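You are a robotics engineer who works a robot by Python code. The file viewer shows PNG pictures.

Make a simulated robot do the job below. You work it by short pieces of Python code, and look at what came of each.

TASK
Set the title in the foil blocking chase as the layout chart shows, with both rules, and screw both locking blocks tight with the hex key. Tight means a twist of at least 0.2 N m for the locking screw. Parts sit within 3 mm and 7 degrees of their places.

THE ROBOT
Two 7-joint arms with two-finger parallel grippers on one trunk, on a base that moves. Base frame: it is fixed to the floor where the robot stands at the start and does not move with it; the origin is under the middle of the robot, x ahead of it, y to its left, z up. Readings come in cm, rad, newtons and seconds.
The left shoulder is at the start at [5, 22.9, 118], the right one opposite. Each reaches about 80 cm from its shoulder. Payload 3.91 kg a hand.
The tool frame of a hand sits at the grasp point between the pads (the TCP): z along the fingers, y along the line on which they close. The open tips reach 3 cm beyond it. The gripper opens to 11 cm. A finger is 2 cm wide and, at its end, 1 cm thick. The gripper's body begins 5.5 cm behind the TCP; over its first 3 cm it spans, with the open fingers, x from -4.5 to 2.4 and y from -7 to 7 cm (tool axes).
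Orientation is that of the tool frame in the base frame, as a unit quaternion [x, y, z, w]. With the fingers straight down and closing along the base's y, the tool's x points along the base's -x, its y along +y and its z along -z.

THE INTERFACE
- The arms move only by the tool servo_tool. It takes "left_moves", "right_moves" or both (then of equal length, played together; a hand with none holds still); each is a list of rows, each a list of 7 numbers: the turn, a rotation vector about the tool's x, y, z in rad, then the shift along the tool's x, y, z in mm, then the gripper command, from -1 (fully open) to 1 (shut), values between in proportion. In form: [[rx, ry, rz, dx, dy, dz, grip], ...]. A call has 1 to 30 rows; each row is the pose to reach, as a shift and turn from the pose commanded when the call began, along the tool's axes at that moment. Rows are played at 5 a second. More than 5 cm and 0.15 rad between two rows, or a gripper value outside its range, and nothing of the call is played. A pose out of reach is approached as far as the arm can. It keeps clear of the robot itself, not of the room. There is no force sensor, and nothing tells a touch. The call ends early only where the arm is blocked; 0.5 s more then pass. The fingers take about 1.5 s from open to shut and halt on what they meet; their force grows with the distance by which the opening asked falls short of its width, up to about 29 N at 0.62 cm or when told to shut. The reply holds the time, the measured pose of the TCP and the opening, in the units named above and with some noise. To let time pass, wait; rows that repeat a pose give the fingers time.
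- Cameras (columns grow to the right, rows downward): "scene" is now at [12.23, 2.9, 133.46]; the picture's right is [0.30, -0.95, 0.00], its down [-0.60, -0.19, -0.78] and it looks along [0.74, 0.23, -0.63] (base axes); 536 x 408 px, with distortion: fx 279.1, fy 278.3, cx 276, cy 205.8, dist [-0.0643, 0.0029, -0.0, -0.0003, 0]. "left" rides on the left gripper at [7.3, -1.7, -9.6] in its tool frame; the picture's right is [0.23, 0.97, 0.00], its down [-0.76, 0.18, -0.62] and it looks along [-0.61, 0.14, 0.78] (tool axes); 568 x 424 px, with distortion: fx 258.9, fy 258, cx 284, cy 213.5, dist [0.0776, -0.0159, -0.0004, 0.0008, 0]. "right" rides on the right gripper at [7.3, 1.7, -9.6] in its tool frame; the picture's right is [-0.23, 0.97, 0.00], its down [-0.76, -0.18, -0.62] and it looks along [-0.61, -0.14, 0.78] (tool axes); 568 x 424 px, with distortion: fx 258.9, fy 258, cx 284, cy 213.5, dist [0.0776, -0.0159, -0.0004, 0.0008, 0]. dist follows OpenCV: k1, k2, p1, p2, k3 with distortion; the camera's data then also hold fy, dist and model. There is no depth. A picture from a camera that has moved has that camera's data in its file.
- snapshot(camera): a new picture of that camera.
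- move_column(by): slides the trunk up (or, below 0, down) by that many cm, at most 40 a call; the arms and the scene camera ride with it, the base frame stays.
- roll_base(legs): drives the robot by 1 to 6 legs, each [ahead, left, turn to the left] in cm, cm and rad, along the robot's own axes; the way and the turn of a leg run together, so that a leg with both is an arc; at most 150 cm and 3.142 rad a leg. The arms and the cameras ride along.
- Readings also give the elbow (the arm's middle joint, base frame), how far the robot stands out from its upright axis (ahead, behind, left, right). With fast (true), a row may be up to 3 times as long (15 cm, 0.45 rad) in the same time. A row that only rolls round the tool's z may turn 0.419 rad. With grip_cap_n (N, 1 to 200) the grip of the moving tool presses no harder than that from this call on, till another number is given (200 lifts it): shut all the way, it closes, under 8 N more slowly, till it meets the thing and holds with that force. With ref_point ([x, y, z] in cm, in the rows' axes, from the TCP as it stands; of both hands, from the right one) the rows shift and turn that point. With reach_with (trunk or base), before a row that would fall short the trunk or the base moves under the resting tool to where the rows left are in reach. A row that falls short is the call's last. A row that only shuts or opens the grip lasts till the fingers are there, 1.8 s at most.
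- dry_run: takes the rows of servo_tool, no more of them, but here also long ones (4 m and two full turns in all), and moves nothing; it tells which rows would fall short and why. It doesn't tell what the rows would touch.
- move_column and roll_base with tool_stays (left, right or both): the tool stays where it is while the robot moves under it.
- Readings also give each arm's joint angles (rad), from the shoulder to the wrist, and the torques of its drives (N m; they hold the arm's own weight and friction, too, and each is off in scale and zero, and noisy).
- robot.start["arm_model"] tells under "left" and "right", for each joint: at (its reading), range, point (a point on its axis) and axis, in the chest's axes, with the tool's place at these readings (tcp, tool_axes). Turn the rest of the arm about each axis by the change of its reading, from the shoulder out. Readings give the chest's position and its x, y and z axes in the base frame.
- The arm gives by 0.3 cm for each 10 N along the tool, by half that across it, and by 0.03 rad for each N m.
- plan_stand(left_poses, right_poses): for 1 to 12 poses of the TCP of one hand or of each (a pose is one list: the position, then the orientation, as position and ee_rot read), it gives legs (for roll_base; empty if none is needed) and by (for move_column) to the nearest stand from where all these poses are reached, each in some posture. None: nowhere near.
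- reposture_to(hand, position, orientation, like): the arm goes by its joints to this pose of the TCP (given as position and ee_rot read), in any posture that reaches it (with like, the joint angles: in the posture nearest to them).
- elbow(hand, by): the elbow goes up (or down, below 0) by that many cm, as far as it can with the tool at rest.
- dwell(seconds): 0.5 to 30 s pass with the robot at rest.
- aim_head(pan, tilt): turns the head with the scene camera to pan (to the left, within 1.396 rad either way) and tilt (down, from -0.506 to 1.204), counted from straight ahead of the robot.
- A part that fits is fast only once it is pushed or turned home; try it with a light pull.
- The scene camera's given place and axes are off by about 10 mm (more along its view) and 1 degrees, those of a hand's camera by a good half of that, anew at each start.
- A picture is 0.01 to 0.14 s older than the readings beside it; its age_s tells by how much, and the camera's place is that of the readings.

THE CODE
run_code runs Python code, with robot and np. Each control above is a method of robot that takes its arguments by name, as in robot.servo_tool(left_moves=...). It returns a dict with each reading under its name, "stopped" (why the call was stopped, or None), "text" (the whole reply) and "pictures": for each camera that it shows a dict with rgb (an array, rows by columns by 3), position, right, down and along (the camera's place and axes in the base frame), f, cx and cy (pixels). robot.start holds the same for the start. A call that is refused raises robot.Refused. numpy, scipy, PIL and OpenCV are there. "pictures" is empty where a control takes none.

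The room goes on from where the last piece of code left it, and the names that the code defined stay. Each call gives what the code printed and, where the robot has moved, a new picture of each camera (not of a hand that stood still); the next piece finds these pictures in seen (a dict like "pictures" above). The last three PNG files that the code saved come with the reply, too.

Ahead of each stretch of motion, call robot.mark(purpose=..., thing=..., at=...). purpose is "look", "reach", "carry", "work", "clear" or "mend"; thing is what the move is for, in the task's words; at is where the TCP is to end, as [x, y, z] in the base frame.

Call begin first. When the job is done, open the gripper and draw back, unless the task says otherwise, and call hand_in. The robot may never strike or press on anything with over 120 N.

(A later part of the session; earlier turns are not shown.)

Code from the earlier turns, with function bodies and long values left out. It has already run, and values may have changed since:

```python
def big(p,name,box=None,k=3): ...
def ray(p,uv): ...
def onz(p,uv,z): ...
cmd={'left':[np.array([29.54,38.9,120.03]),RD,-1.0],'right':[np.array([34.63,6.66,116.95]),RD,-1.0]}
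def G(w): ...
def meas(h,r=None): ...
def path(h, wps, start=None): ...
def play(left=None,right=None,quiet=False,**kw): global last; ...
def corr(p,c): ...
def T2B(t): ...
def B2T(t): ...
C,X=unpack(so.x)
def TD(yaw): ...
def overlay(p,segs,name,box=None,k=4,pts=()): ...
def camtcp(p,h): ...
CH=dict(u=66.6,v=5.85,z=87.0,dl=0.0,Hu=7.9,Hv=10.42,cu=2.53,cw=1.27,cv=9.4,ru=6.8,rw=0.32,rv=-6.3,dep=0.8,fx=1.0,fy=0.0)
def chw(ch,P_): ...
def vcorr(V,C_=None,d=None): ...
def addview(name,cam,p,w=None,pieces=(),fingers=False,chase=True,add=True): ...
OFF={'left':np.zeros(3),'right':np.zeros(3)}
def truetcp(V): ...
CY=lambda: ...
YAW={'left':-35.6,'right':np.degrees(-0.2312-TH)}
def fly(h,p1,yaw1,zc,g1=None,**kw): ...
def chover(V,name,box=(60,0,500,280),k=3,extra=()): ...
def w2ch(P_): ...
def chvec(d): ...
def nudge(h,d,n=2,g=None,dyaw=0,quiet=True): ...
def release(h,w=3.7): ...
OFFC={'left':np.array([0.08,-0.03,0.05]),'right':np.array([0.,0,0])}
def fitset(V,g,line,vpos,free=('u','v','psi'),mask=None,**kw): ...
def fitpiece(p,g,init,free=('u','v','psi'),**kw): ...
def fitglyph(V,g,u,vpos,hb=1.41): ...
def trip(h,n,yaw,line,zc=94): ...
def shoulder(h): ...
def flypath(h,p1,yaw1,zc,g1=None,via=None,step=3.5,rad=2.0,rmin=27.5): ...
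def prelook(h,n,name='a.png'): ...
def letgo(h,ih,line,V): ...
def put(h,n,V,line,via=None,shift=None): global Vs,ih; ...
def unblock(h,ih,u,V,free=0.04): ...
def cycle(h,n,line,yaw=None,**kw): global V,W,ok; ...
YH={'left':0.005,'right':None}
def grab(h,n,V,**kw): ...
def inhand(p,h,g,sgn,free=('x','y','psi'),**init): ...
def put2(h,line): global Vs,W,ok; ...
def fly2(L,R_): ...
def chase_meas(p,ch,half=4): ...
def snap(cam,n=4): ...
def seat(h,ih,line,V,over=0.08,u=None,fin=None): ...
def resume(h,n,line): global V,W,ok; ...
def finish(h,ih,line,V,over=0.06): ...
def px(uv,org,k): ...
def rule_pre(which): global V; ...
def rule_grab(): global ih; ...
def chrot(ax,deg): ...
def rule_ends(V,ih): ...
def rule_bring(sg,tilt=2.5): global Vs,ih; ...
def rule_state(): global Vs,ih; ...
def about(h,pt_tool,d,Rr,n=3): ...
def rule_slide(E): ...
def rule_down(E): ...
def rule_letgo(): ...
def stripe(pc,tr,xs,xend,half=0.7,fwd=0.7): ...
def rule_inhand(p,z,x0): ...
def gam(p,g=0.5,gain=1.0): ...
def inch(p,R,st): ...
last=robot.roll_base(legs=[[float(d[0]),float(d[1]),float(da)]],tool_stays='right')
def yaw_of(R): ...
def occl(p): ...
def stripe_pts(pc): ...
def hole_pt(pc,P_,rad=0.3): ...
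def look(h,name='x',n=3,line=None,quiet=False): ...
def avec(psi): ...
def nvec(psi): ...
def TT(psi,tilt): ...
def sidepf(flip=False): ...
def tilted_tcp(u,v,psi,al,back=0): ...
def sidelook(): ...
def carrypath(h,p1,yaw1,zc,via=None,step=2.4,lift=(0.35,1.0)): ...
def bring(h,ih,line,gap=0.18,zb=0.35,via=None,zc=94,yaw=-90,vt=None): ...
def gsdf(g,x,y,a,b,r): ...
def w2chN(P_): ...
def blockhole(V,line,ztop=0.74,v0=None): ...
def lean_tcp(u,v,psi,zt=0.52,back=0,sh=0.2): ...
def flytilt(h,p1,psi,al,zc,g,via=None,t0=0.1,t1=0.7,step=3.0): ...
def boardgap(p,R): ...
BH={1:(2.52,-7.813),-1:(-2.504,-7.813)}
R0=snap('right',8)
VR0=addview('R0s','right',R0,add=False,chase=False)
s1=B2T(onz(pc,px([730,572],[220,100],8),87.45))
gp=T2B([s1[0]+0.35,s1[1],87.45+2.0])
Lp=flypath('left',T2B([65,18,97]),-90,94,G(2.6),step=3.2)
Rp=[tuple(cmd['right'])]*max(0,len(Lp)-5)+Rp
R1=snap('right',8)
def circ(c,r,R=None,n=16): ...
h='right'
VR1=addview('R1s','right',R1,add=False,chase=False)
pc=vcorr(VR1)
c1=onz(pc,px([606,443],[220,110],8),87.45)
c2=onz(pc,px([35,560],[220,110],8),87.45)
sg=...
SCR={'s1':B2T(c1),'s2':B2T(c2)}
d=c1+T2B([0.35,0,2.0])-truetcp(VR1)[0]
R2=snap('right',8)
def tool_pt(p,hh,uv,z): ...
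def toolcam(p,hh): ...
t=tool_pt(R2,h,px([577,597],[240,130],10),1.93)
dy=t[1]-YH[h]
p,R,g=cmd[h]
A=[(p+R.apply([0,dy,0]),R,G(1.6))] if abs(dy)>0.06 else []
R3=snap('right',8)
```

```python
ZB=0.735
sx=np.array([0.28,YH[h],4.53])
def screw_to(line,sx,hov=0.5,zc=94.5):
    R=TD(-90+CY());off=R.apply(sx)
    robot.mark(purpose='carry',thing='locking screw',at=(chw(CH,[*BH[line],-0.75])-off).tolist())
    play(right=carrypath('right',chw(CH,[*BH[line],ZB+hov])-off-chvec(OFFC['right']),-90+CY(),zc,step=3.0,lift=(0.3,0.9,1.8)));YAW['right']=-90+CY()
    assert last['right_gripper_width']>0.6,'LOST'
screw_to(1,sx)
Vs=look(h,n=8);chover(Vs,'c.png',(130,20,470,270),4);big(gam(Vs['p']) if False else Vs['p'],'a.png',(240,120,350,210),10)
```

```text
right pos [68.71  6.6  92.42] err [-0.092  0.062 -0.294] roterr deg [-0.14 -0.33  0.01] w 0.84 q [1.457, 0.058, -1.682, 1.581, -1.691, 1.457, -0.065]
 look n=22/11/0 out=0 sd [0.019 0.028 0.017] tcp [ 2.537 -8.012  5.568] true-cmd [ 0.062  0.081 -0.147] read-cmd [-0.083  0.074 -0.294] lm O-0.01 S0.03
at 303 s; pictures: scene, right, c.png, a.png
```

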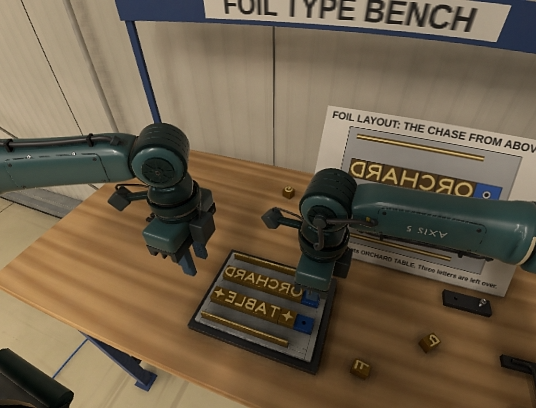

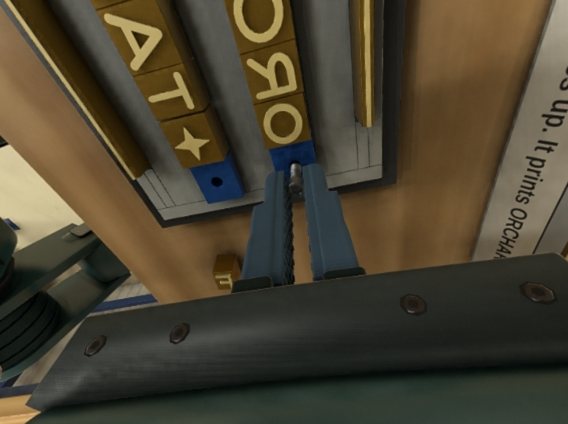

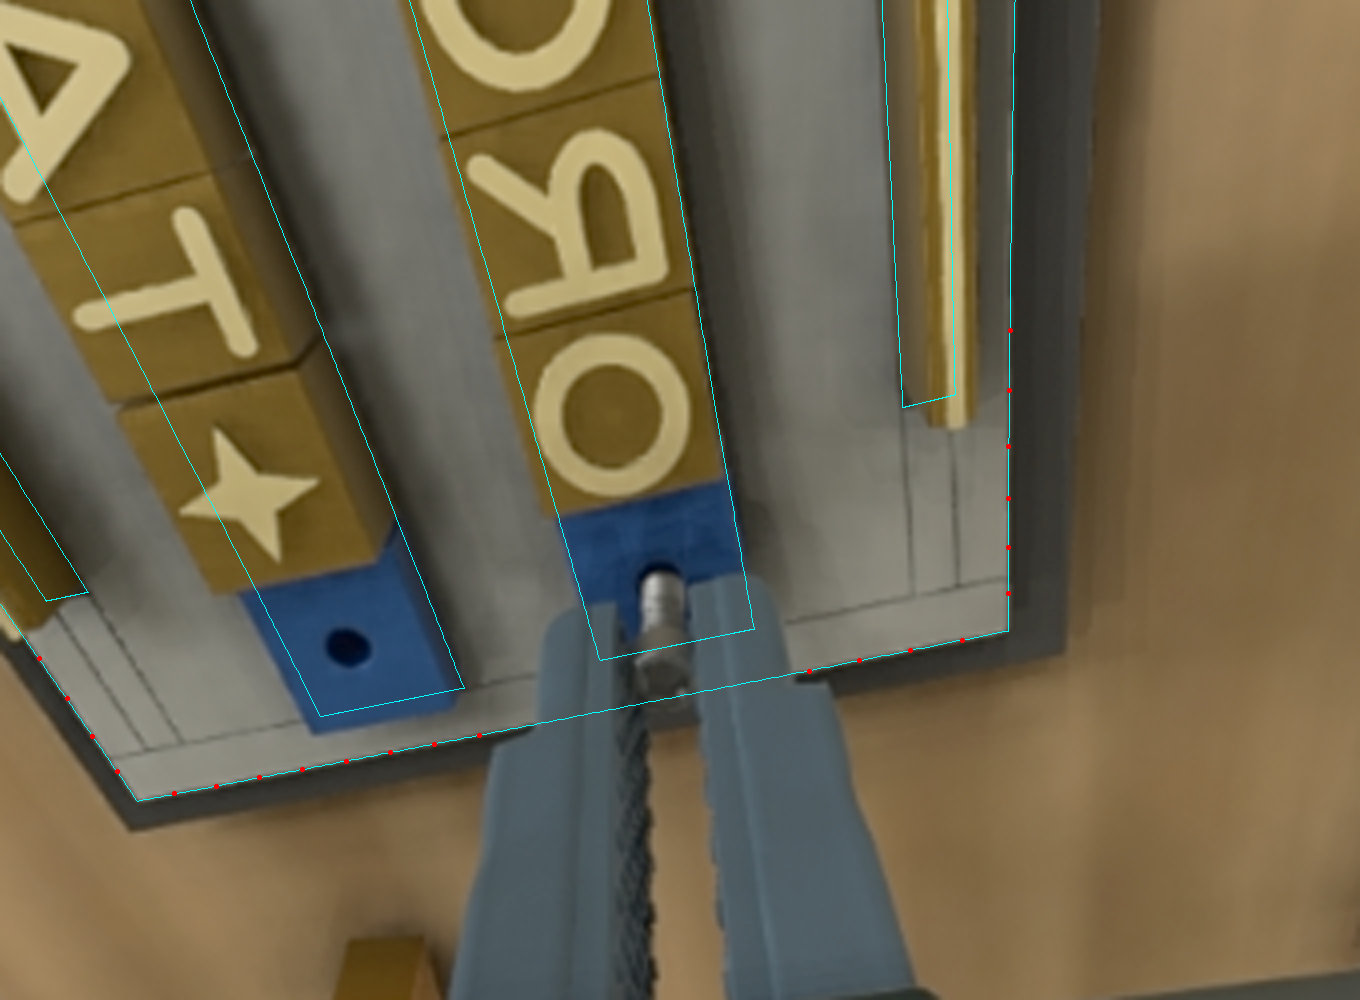

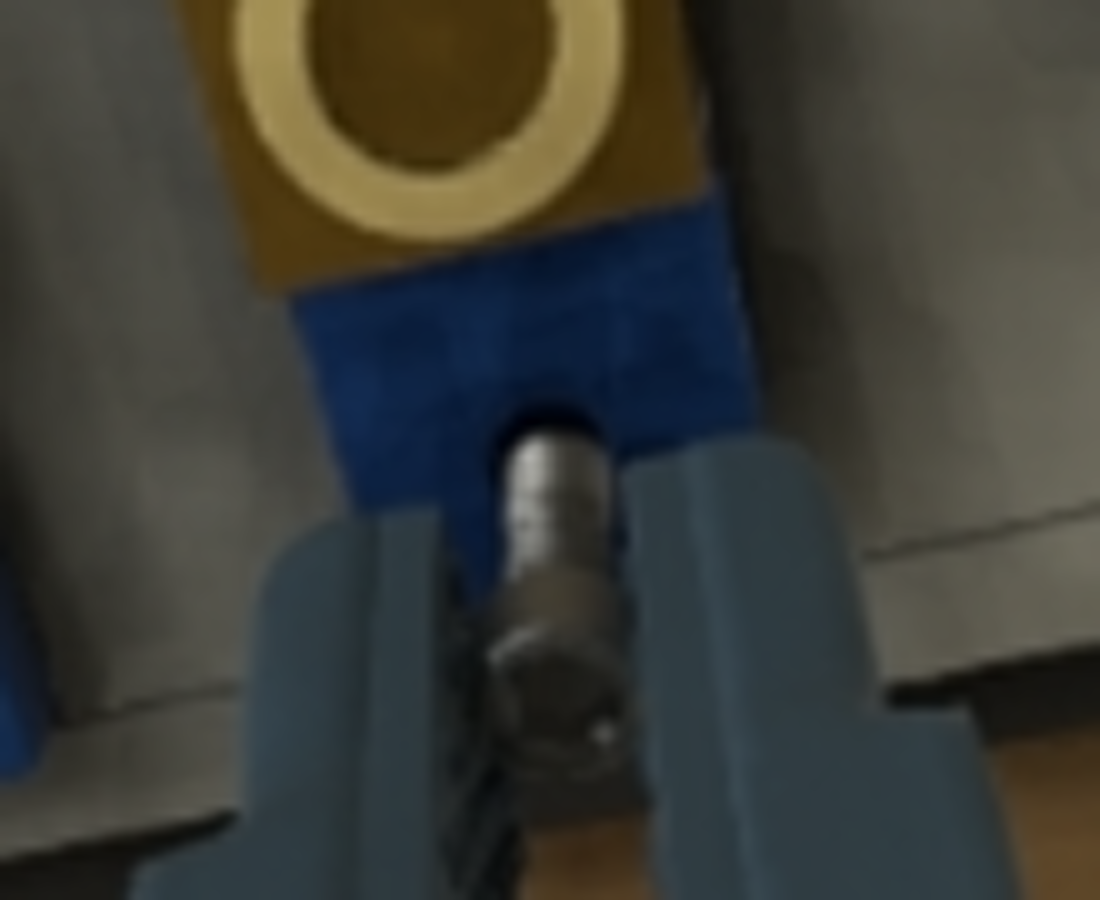

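```python
def screwover(V,line,hd,tip,name='a.png',box=(265,145,325,205),k=16,hh='right'):
    pp,RR=truetcp(V);pc=vcorr(V);hd=np.array(hd,float);tip=np.array(tip,float);ax=(tip-hd)/np.linalg.norm(tip-hd)
    W_=lambda x:pp+RR.apply(x)
    sg=circ(W_(hd),.5)+circ(W_(hd+.6*ax),.5)+circ(W_(tip),.3)+circ(chw(CH,[*BH[line],ZB]),.335)
    q=dict(pc);q['rgb']=(255*(pc['rgb']/255.)**0.6).astype(np.uint8);overlay(q,sg,name,box,k)
    print('tip in chase',w2ch(W_(tip)),'hole',BH[line],'head',w2ch(W_(hd)))
screwover(Vs,1,[0.28,0,1.9],[0.28,0,4.5])
print(blockhole(Vs,-1,ZB))
q=dict(Vs['p']);q['rgb']=(255*(q['rgb']/255.)**0.6).astype(np.uint8);big(q,'b.png',(265,145,325,205),16)
```

```text
tip in chase [ 2.553 -7.769  1.066] hole (2.52, -7.813) head [ 2.544 -7.747  3.666]
[-2.502 -7.821  0.35   4.327]
at 303 s; pictures: a.png, b.png
```

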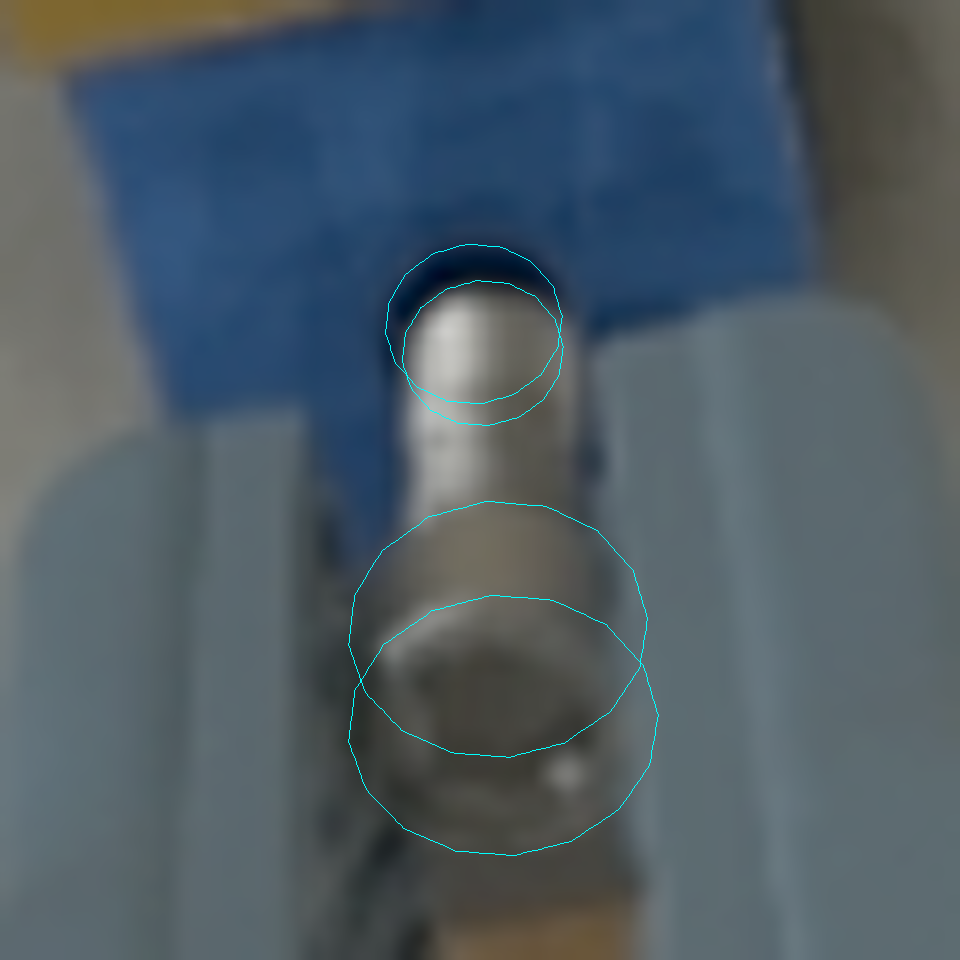

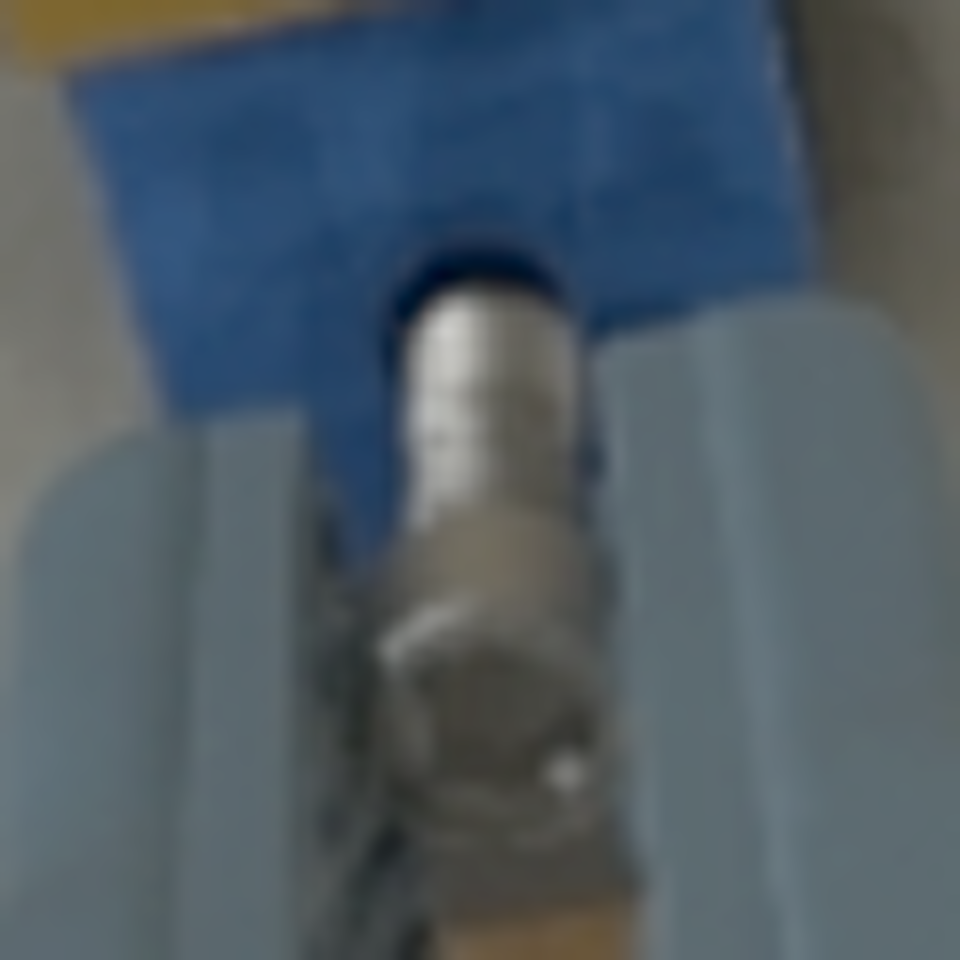

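```python
p=cmd[h][0];e=np.array([-0.06,-0.04,0])
play(right=path(h,[(p+chvec(e+[0,0,-0.2]),None,None,dict(n=1)),(p+chvec(e+[0,0,-0.62]),None,None,dict(n=2))]),quiet=True)
Vs=look(h,n=6);screwover(Vs,1,[0.28,0,1.9],[0.28,0.03,4.5])
```

```text
look n=20/11/0 out=0 sd [0.019 0.024 0.016] tcp [ 2.514 -8.088  5.005] true-cmd [ 0.099  0.045 -0.09 ] read-cmd [ 0.082  0.07  -0.054] lm O-0.00 S0.03
tip in chase [ 2.56  -7.843  0.503] hole (2.52, -7.813) head [ 2.52  -7.823  3.103]
at 303 s; pictures: scene, right, a.png
```

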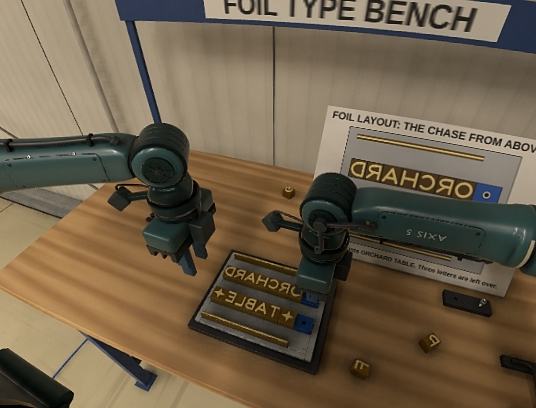

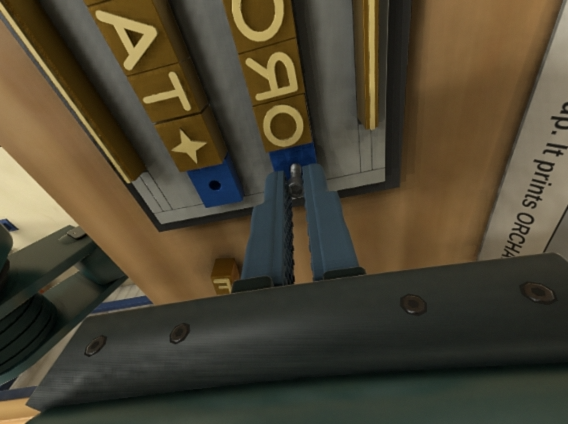

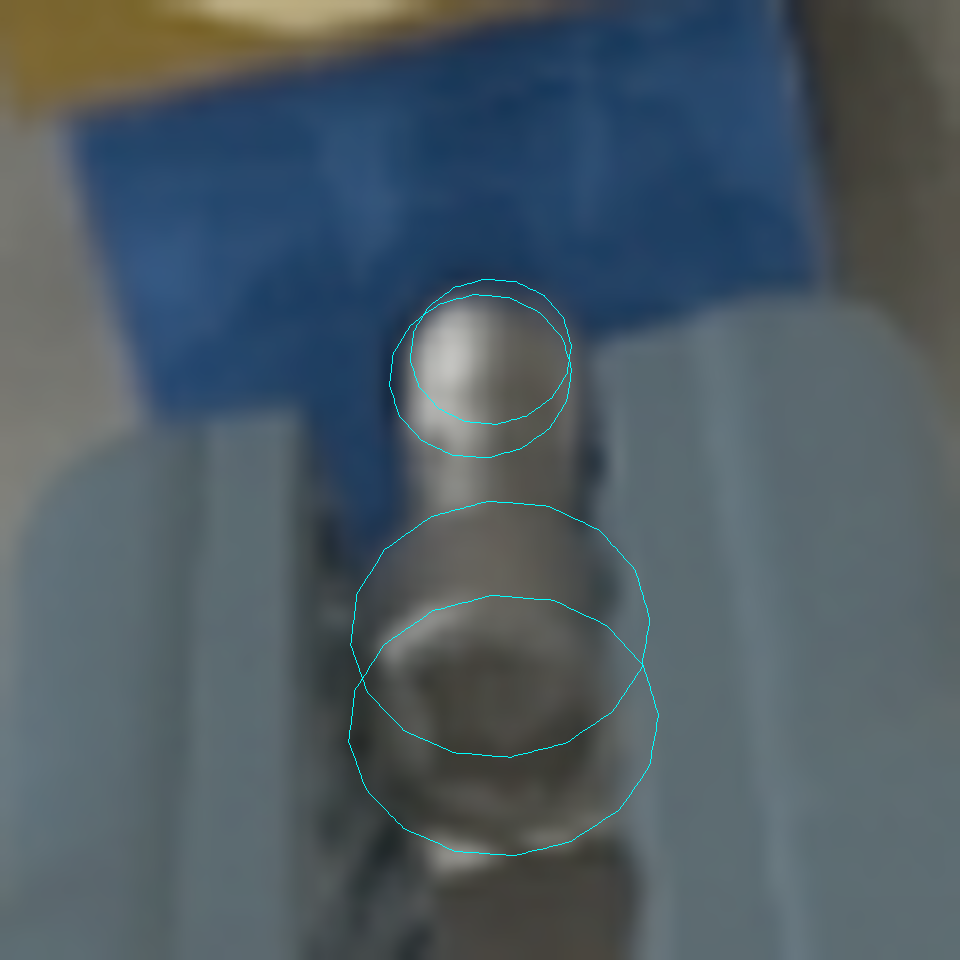

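```python
p=cmd[h][0]
play(right=path(h,[(p+chvec([-0.04,0.02,-1.1]),None,None,dict(n=3))]),quiet=True)
Vs=look(h,n=6);screwover(Vs,1,[0.28,0,1.9],[0.28,0.03,4.5])
tp=w2ch(truetcp(Vs)[0])
if tp[2]<4.1:
    robot.mark(purpose='clear',thing='locking screw',at=(cmd[h][0]+[0,0,4]).tolist())
    release(h,2.4);W=look(h,n=8);WS1=W
    pc=vcorr(W);q=dict(pc);q['rgb']=(255*(pc['rgb']/255.)**0.6).astype(np.uint8)
    overlay(q,circ(chw(CH,[*BH[1],1.82]),.5)+circ(chw(CH,[*BH[1],1.22]),.5)+circ(chw(CH,[*BH[1],ZB]),.335),'b.png',(265,145,325,205),16)
```

```text
look n=22/10/0 out=0 sd [0.016 0.023 0.015] tcp [ 2.384 -8.086  3.94 ] true-cmd [ 0.009  0.027 -0.055] read-cmd [-0.218 -0.007  0.046] lm O-0.00 S0.03
tip in chase [ 2.434 -7.849 -0.562] hole (2.52, -7.813) head [ 2.392 -7.824  2.038]
 look n=22/10/0 out=0 sd [0.015 0.023 0.015] tcp [ 2.449 -8.083  3.946] true-cmd [ 0.074  0.03  -0.049] read-cmd [-0.021  0.109  0.006] lm O0.00 S0.04
at 305 s; pictures: scene, right, a.png, b.png
```

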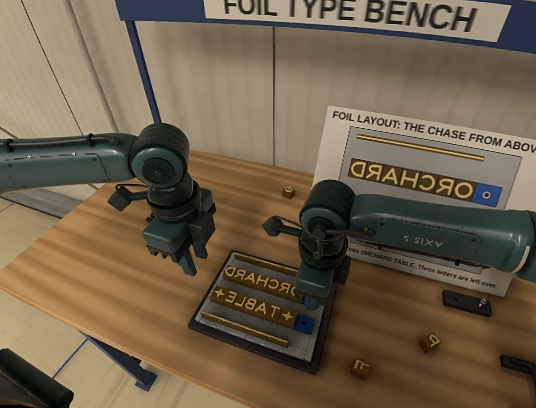

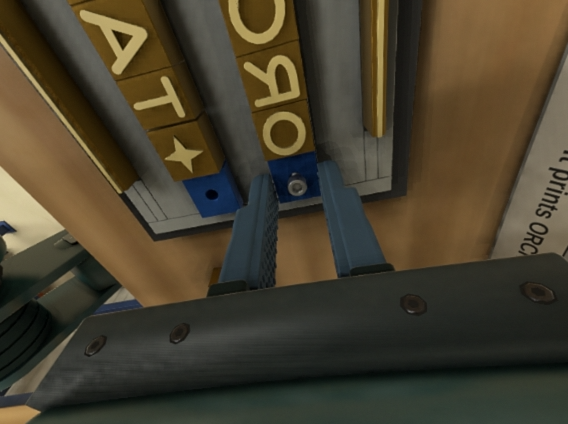

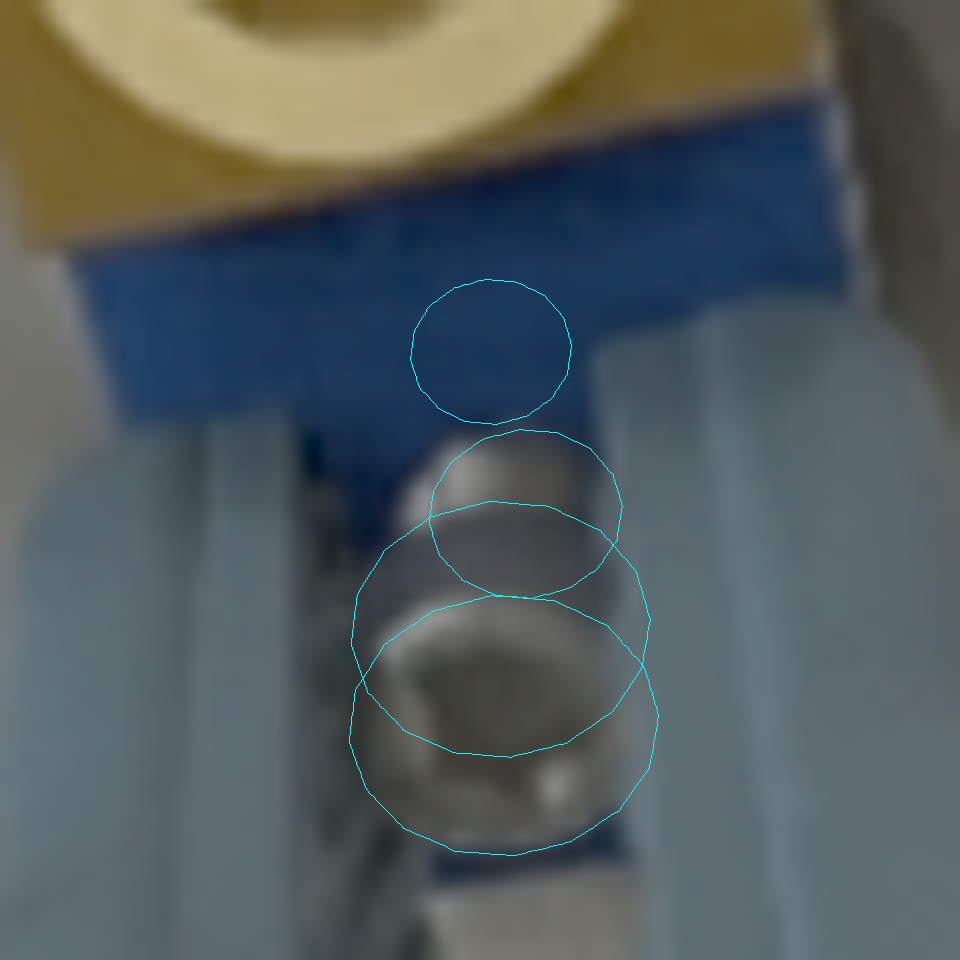

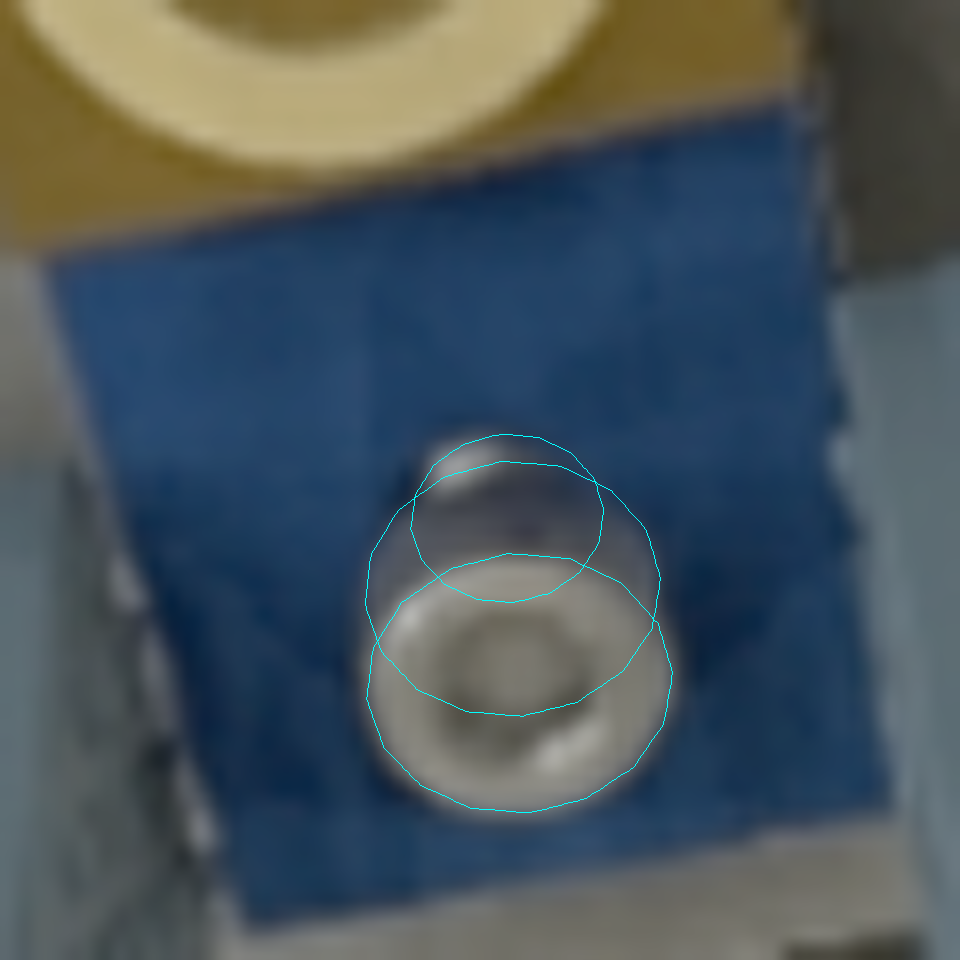

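```python
R=TD(-90+CY());gp=T2B(SCR['s2'])+[0,0,1.95]-R.apply([0.3,0,0])
print(boardgap(gp,R))
robot.mark(purpose='reach',thing='locking screw',at=gp.tolist())
fly(h,gp+[0,0,2.2]-OFF[h],-90+CY(),93.8,G(2.4),step=3.5)
R1=snap('right',8);VR1=addview('R1s','right',R1,add=False,chase=False);VR1['d'][2]=0.5*(cmd[h][0][2]+meas(h)[0][2])-VR1['c'][2];pc=vcorr(VR1)
c=T2B(SCR['s2']);overlay(pc,circ(c,.5)+circ(c-[0,0,.6],.5)+circ(c-[0,0,1.5],.3),'a.png',(265,135,325,195),16)
```

```text
2.0207844039608696
right pos [ 82.22 -22.79  91.68] err [0.083 0.038 0.08 ] roterr deg [ 0.02 -0.32  0.09] w 2.45 q [1.485, 0.806, -1.712, 1.616, -1.646, 1.368, -0.782]
R1s 0 0 {}
at 308 s; pictures: scene, right, a.png
```

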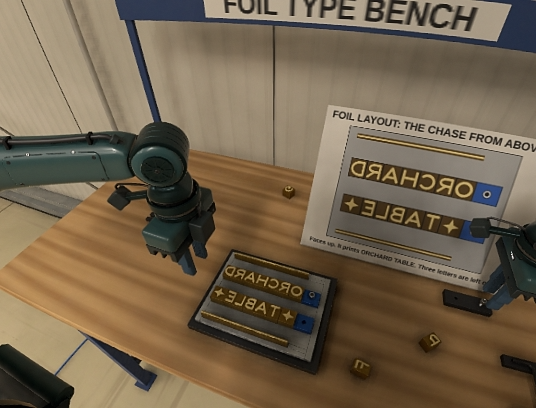

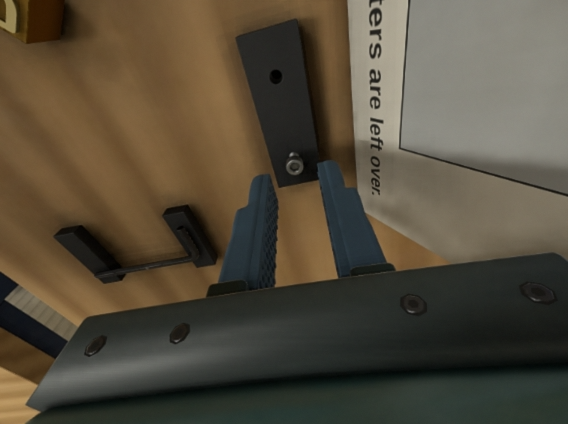

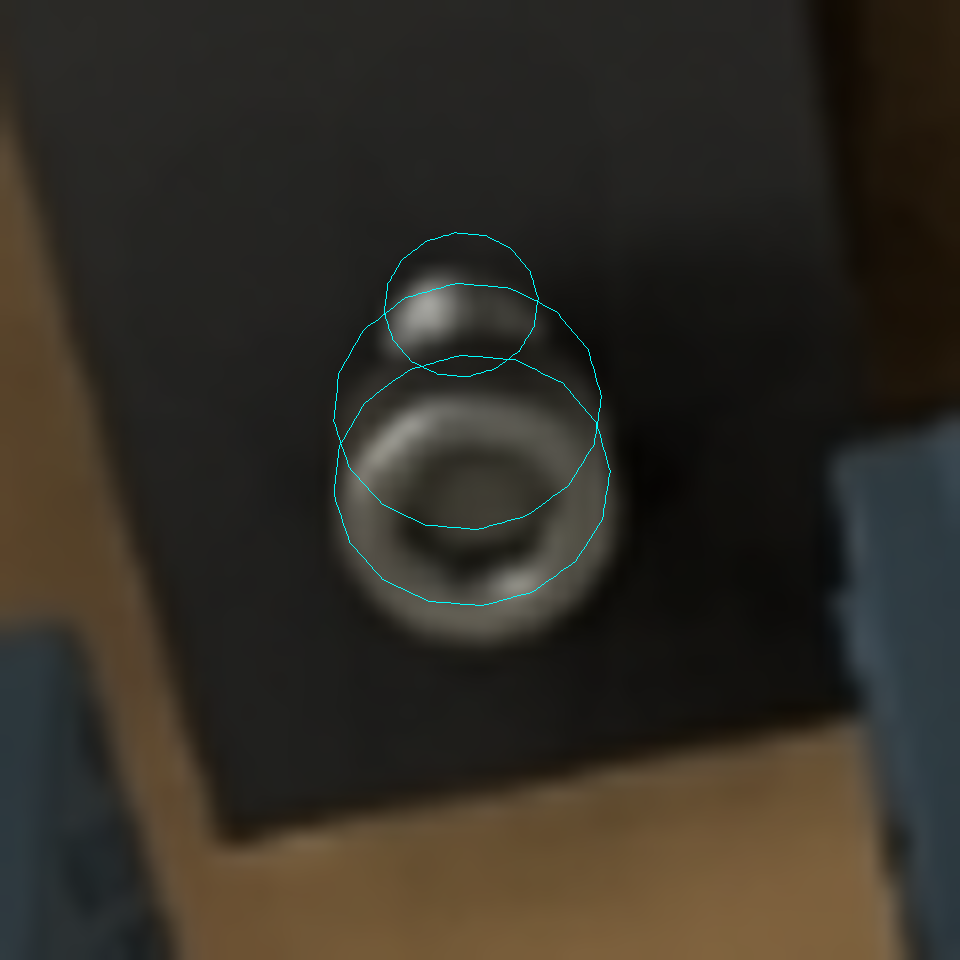

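```python
c2=onz(pc,px([477,521],[265,135],16),87.45);print(B2T(c2));VK1=VR1
d=c2+[0,0,1.95]-R.apply([0.3,YH[h],0])-truetcp(VR1)[0];print(d);p=cmd[h][0]
r=play(right=path(h,[(p+d*[1,1,.4],None,None,dict(n=2,ease=False)),(p+d,None,None,dict(n=2))]))
R2=snap('right',8);q=toolcam(R2,h);q['rgb']=(255*(q['rgb']/255.)**0.6).astype(np.uint8);c=np.array([0.3,0,1.95])
overlay(q,circ(c,.5)+circ(c+[0,0,.6],.5)+circ(c+[0,0,1.5],.3),'a.png',(265,155,325,215),16)
```

```text
[ 78.609 -32.941  87.45 ]
[ 0.009  0.105 -2.24 ]
right pos [ 82.15 -22.74  89.35] err [ 0.005 -0.018 -0.01 ] roterr deg [-0.07 -0.25  0.09] w 2.45 q [1.443, 0.791, -1.724, 1.592, -1.674, 1.326, -0.784]
at 309 s; pictures: scene, right, a.png
```

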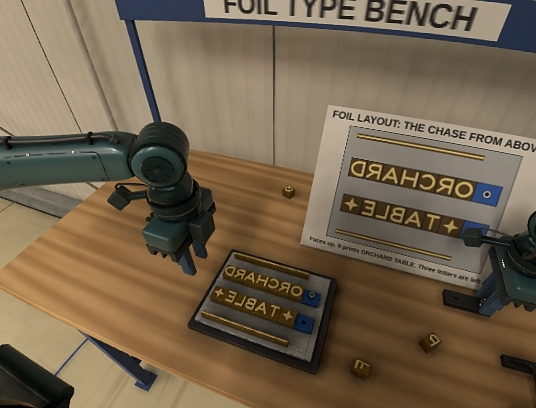

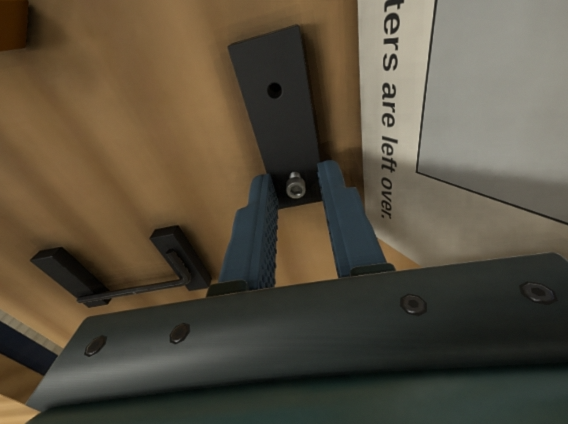

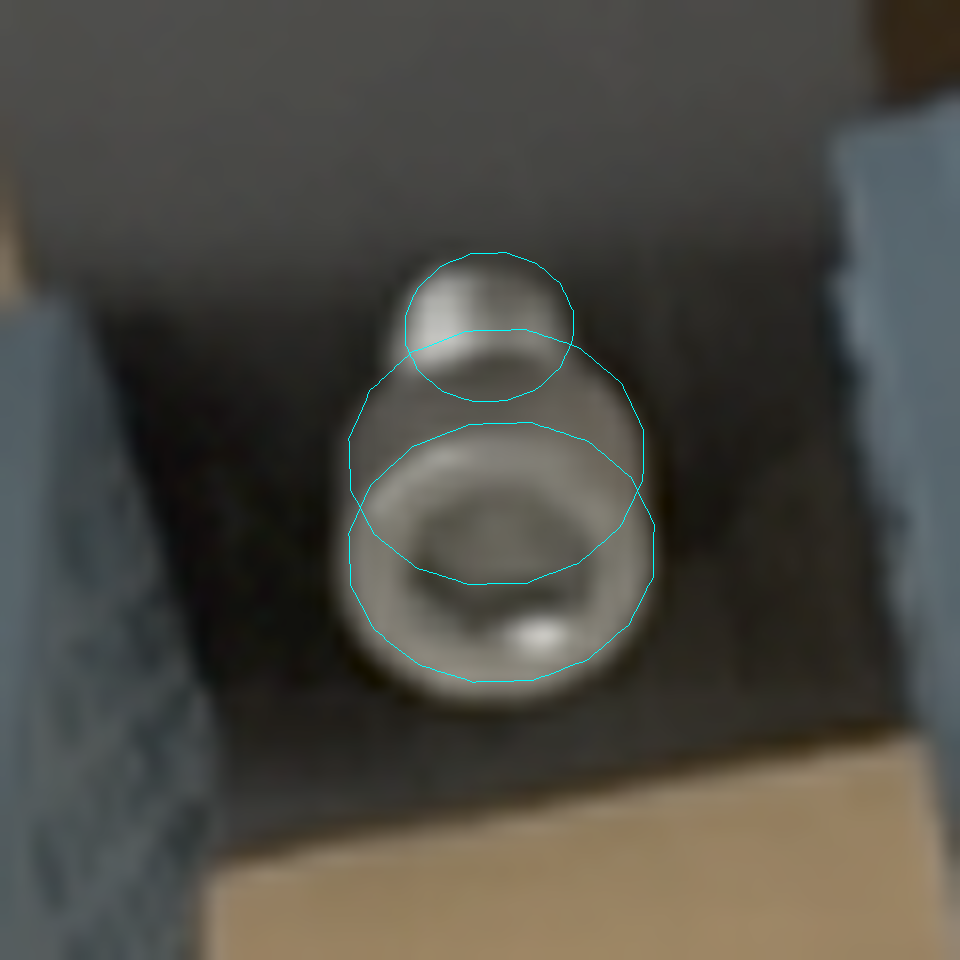

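```python
VK2=addview('R2s','right',R2,add=False,chase=False)
r=play(right=path(h,[(None,None,1.0,dict(n=1))]))
sx=np.array([0.26,YH[h],4.52]);OFFC['right']=np.array([0.06,0.04,-0.05])
screw_to(-1,sx,hov=0.45)
Vs=look(h,n=8);screwover(Vs,-1,[0.26,0,1.92],[0.26,0.0,4.52])
q=dict(Vs['p']);q['rgb']=(255*(q['rgb']/255.)**0.6).astype(np.uint8);big(q,'b.png',(265,145,325,205),16)
```

```text
R2s 0 0 {}
right pos [ 82.14 -22.73  89.35] err [-0.005 -0.008 -0.01 ] roterr deg [-0.07 -0.25  0.09] w 0.9 q [1.443, 0.791, -1.724, 1.592, -1.674, 1.326, -0.784]
right pos [63.68  5.76 92.85] err [-0.133 -0.105  0.096] roterr deg [-0.07 -0.25 -0.07] w 0.9 q [1.456, 0.075, -1.693, 1.768, -1.714, 1.468, 0.103]
 look n=30/9/0 out=0 sd [0.02  0.02  0.015] tcp [-2.542 -8.286  5.782] true-cmd [ 0.017 -0.173  0.027] read-cmd [-0.145 -0.087  0.096] lm O-0.01 S0.01
tip in chase [-2.523 -8.041  1.261] hole (-2.504, -7.813) head [-2.534 -8.032  3.861]
at 314 s; pictures: scene, right, a.png, b.png
```

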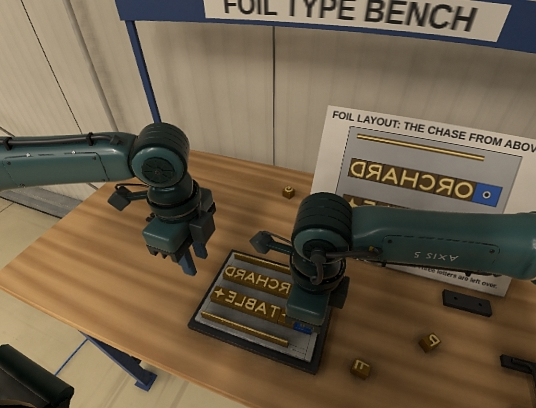

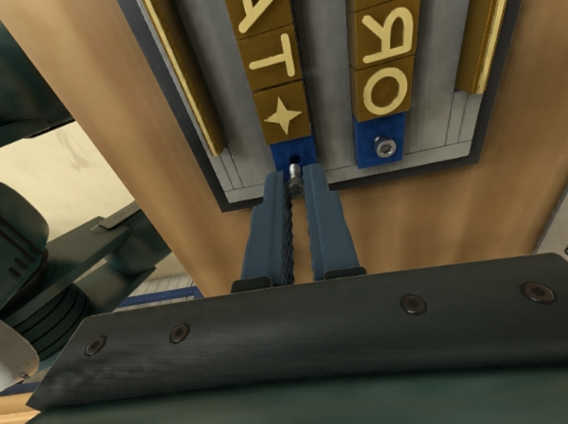

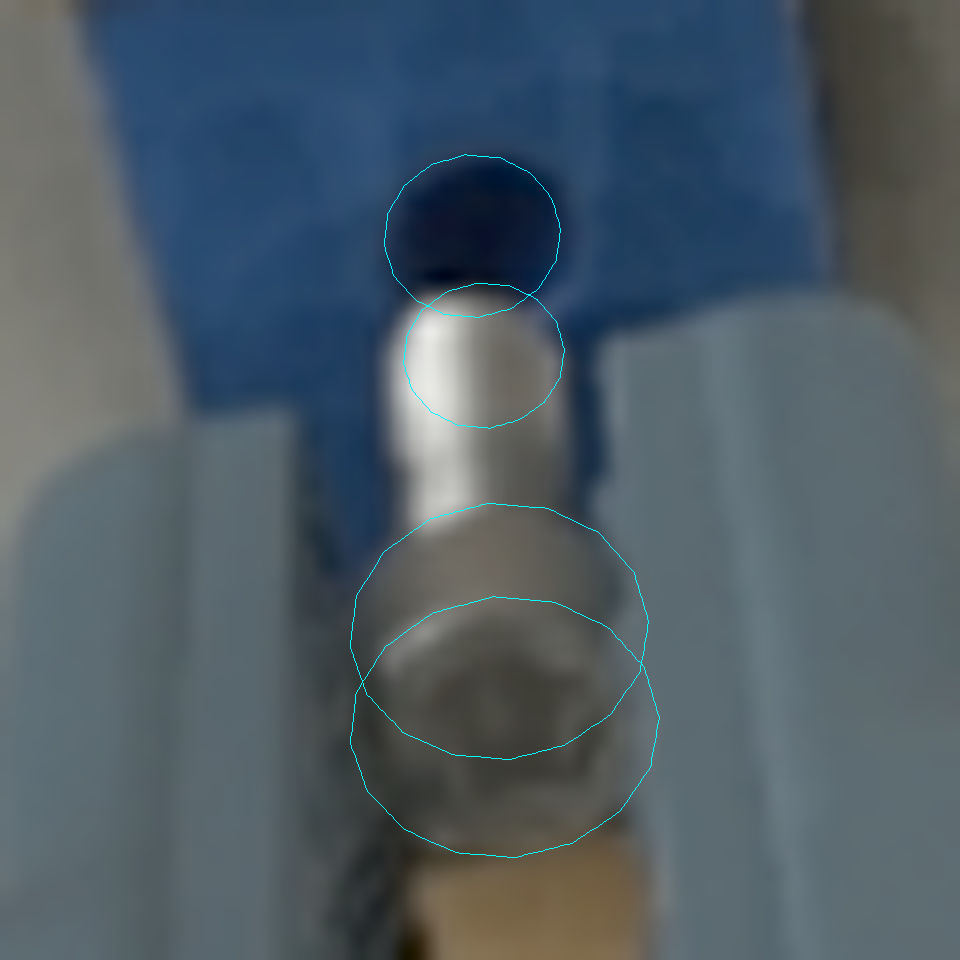

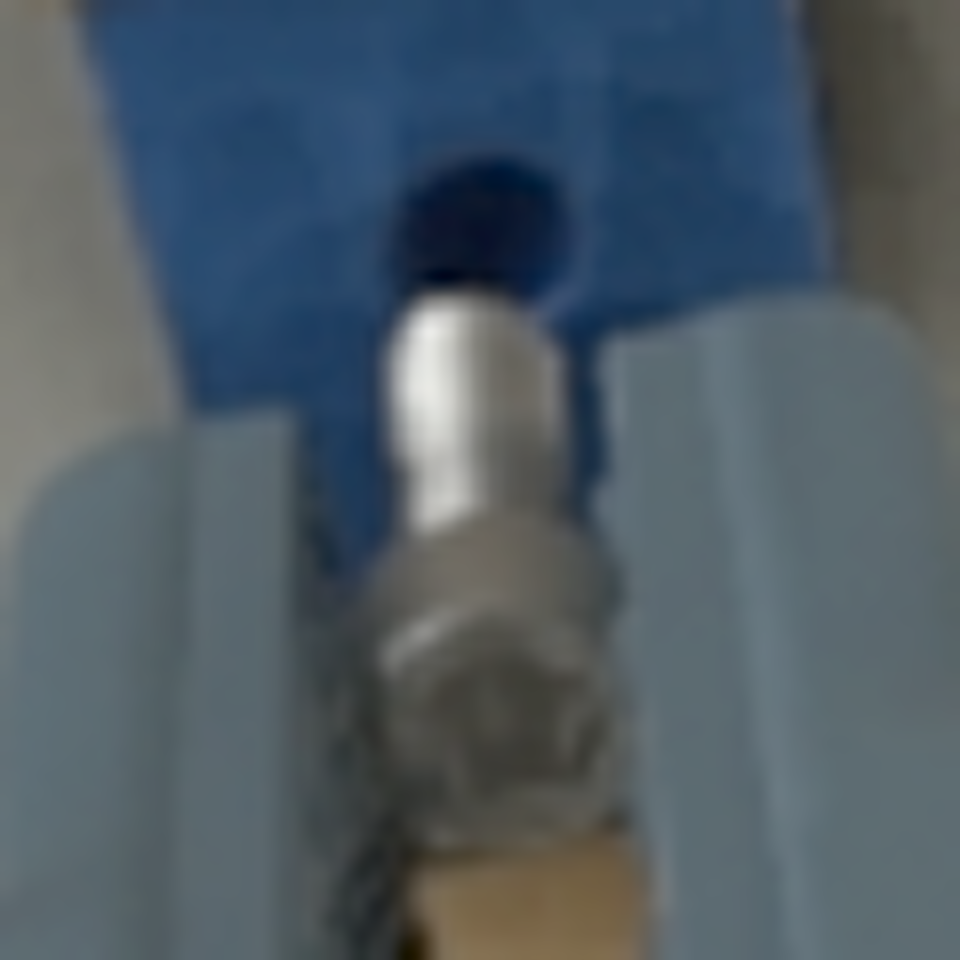

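```python
p=cmd[h][0];e=np.array([0.09,0.23,0])
play(right=path(h,[(p+chvec(e+[0,0,-0.38]),None,None,dict(n=2))]),quiet=True)
Vs=look(h,n=6);screwover(Vs,-1,[0.26,0,1.92],[0.26,-0.04,4.52])
```

```text
look n=28/9/0 out=0 sd [0.019 0.019 0.014] tcp [-2.426 -7.988  5.268] true-cmd [ 0.043 -0.105 -0.107] read-cmd [-0.05  -0.059  0.106] lm O-0.01 S0.01
tip in chase [-2.451 -7.745  0.747] hole (-2.504, -7.813) head [-2.42  -7.736  3.347]
at 315 s; pictures: scene, right, a.png
```

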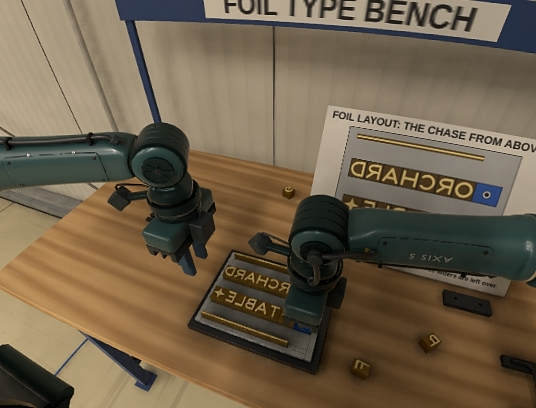

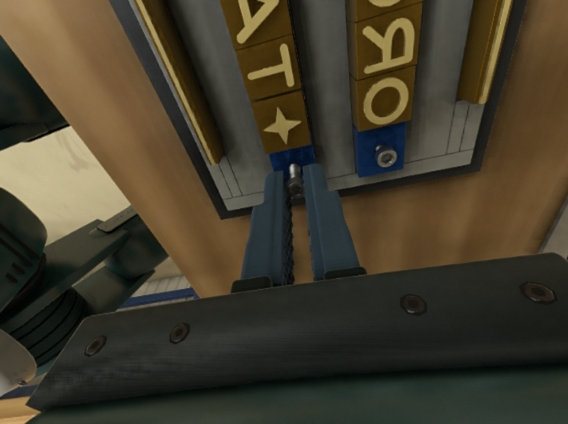

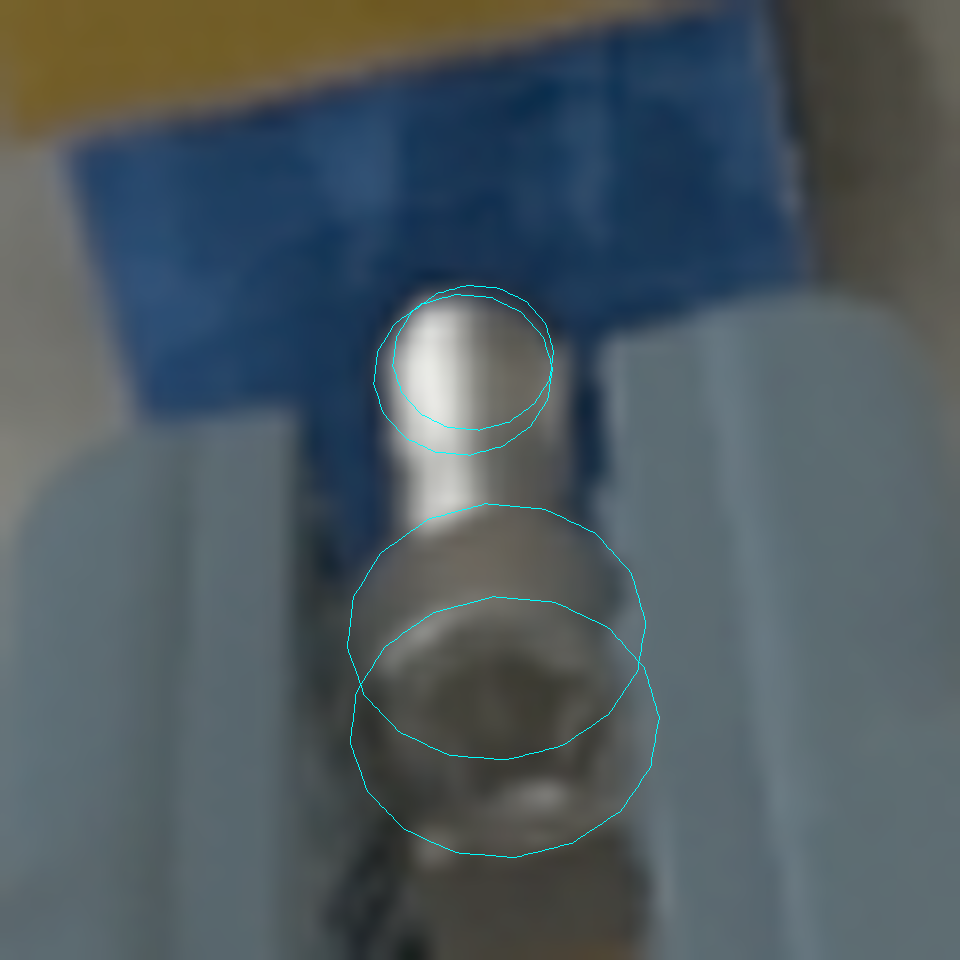

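```python
p=cmd[h][0]
play(right=path(h,[(p+chvec([-0.02,-0.05,-0.35]),None,None,dict(n=2))]),quiet=True)
Vs=look(h,n=6);screwover(Vs,-1,[0.26,0,1.92],[0.26,-0.04,4.52]);tp=w2ch(truetcp(Vs)[0])
if tp[2]<5.08:
    p=cmd[h][0];play(right=path(h,[(p+chvec([-0.03,-0.02,3.97-tp[2]]),None,None,dict(n=3))]),quiet=True)
    Vs=look(h,n=6);screwover(Vs,-1,[0.26,0,1.92],[0.26,-0.04,4.52],name='c.png');tp=w2ch(truetcp(Vs)[0])
    if tp[2]<4.15:
        robot.mark(purpose='clear',thing='locking screw',at=(cmd[h][0]+[0,0,4]).tolist())
        release(h,2.4);W=look(h,n=8);WS2=W
        pc=vcorr(W);q=dict(pc);q['rgb']=(255*(pc['rgb']/255.)**0.6).astype(np.uint8)
        overlay(q,sum([circ(chw(CH,[*BH[l],1.82]),.5)+circ(chw(CH,[*BH[l],ZB]),.335) for l in(1,-1)],[]),'b.png',(265,145,425,215),10)
```

```text
look n=29/9/0 out=0 sd [0.019 0.019 0.014] tcp [-2.426 -7.993  4.936] true-cmd [ 0.063 -0.06  -0.089] read-cmd [-0.098  0.01  -0.064] lm O-0.01 S0.02
tip in chase [-2.448 -7.75   0.415] hole (-2.504, -7.813) head [-2.419 -7.74   3.015]
 look n=25/9/0 out=0 sd [0.017 0.016 0.015] tcp [-2.442 -7.996  3.944] true-cmd [ 0.077 -0.043 -0.116] read-cmd [-0.048  0.108 -0.128] lm O-0.01 S0.02
tip in chase [-2.462 -7.755 -0.578] hole (-2.504, -7.813) head [-2.434 -7.744  2.023]
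 look n=27/9/0 out=0 sd [0.018 0.016 0.014] tcp [-2.538 -8.022  3.957] true-cmd [-0.019 -0.069 -0.102] read-cmd [-0.158 -0.039 -0.038] lm O-0.02 S0.02
at 317 s; pictures: scene, right, a.png, c.png, b.png
```

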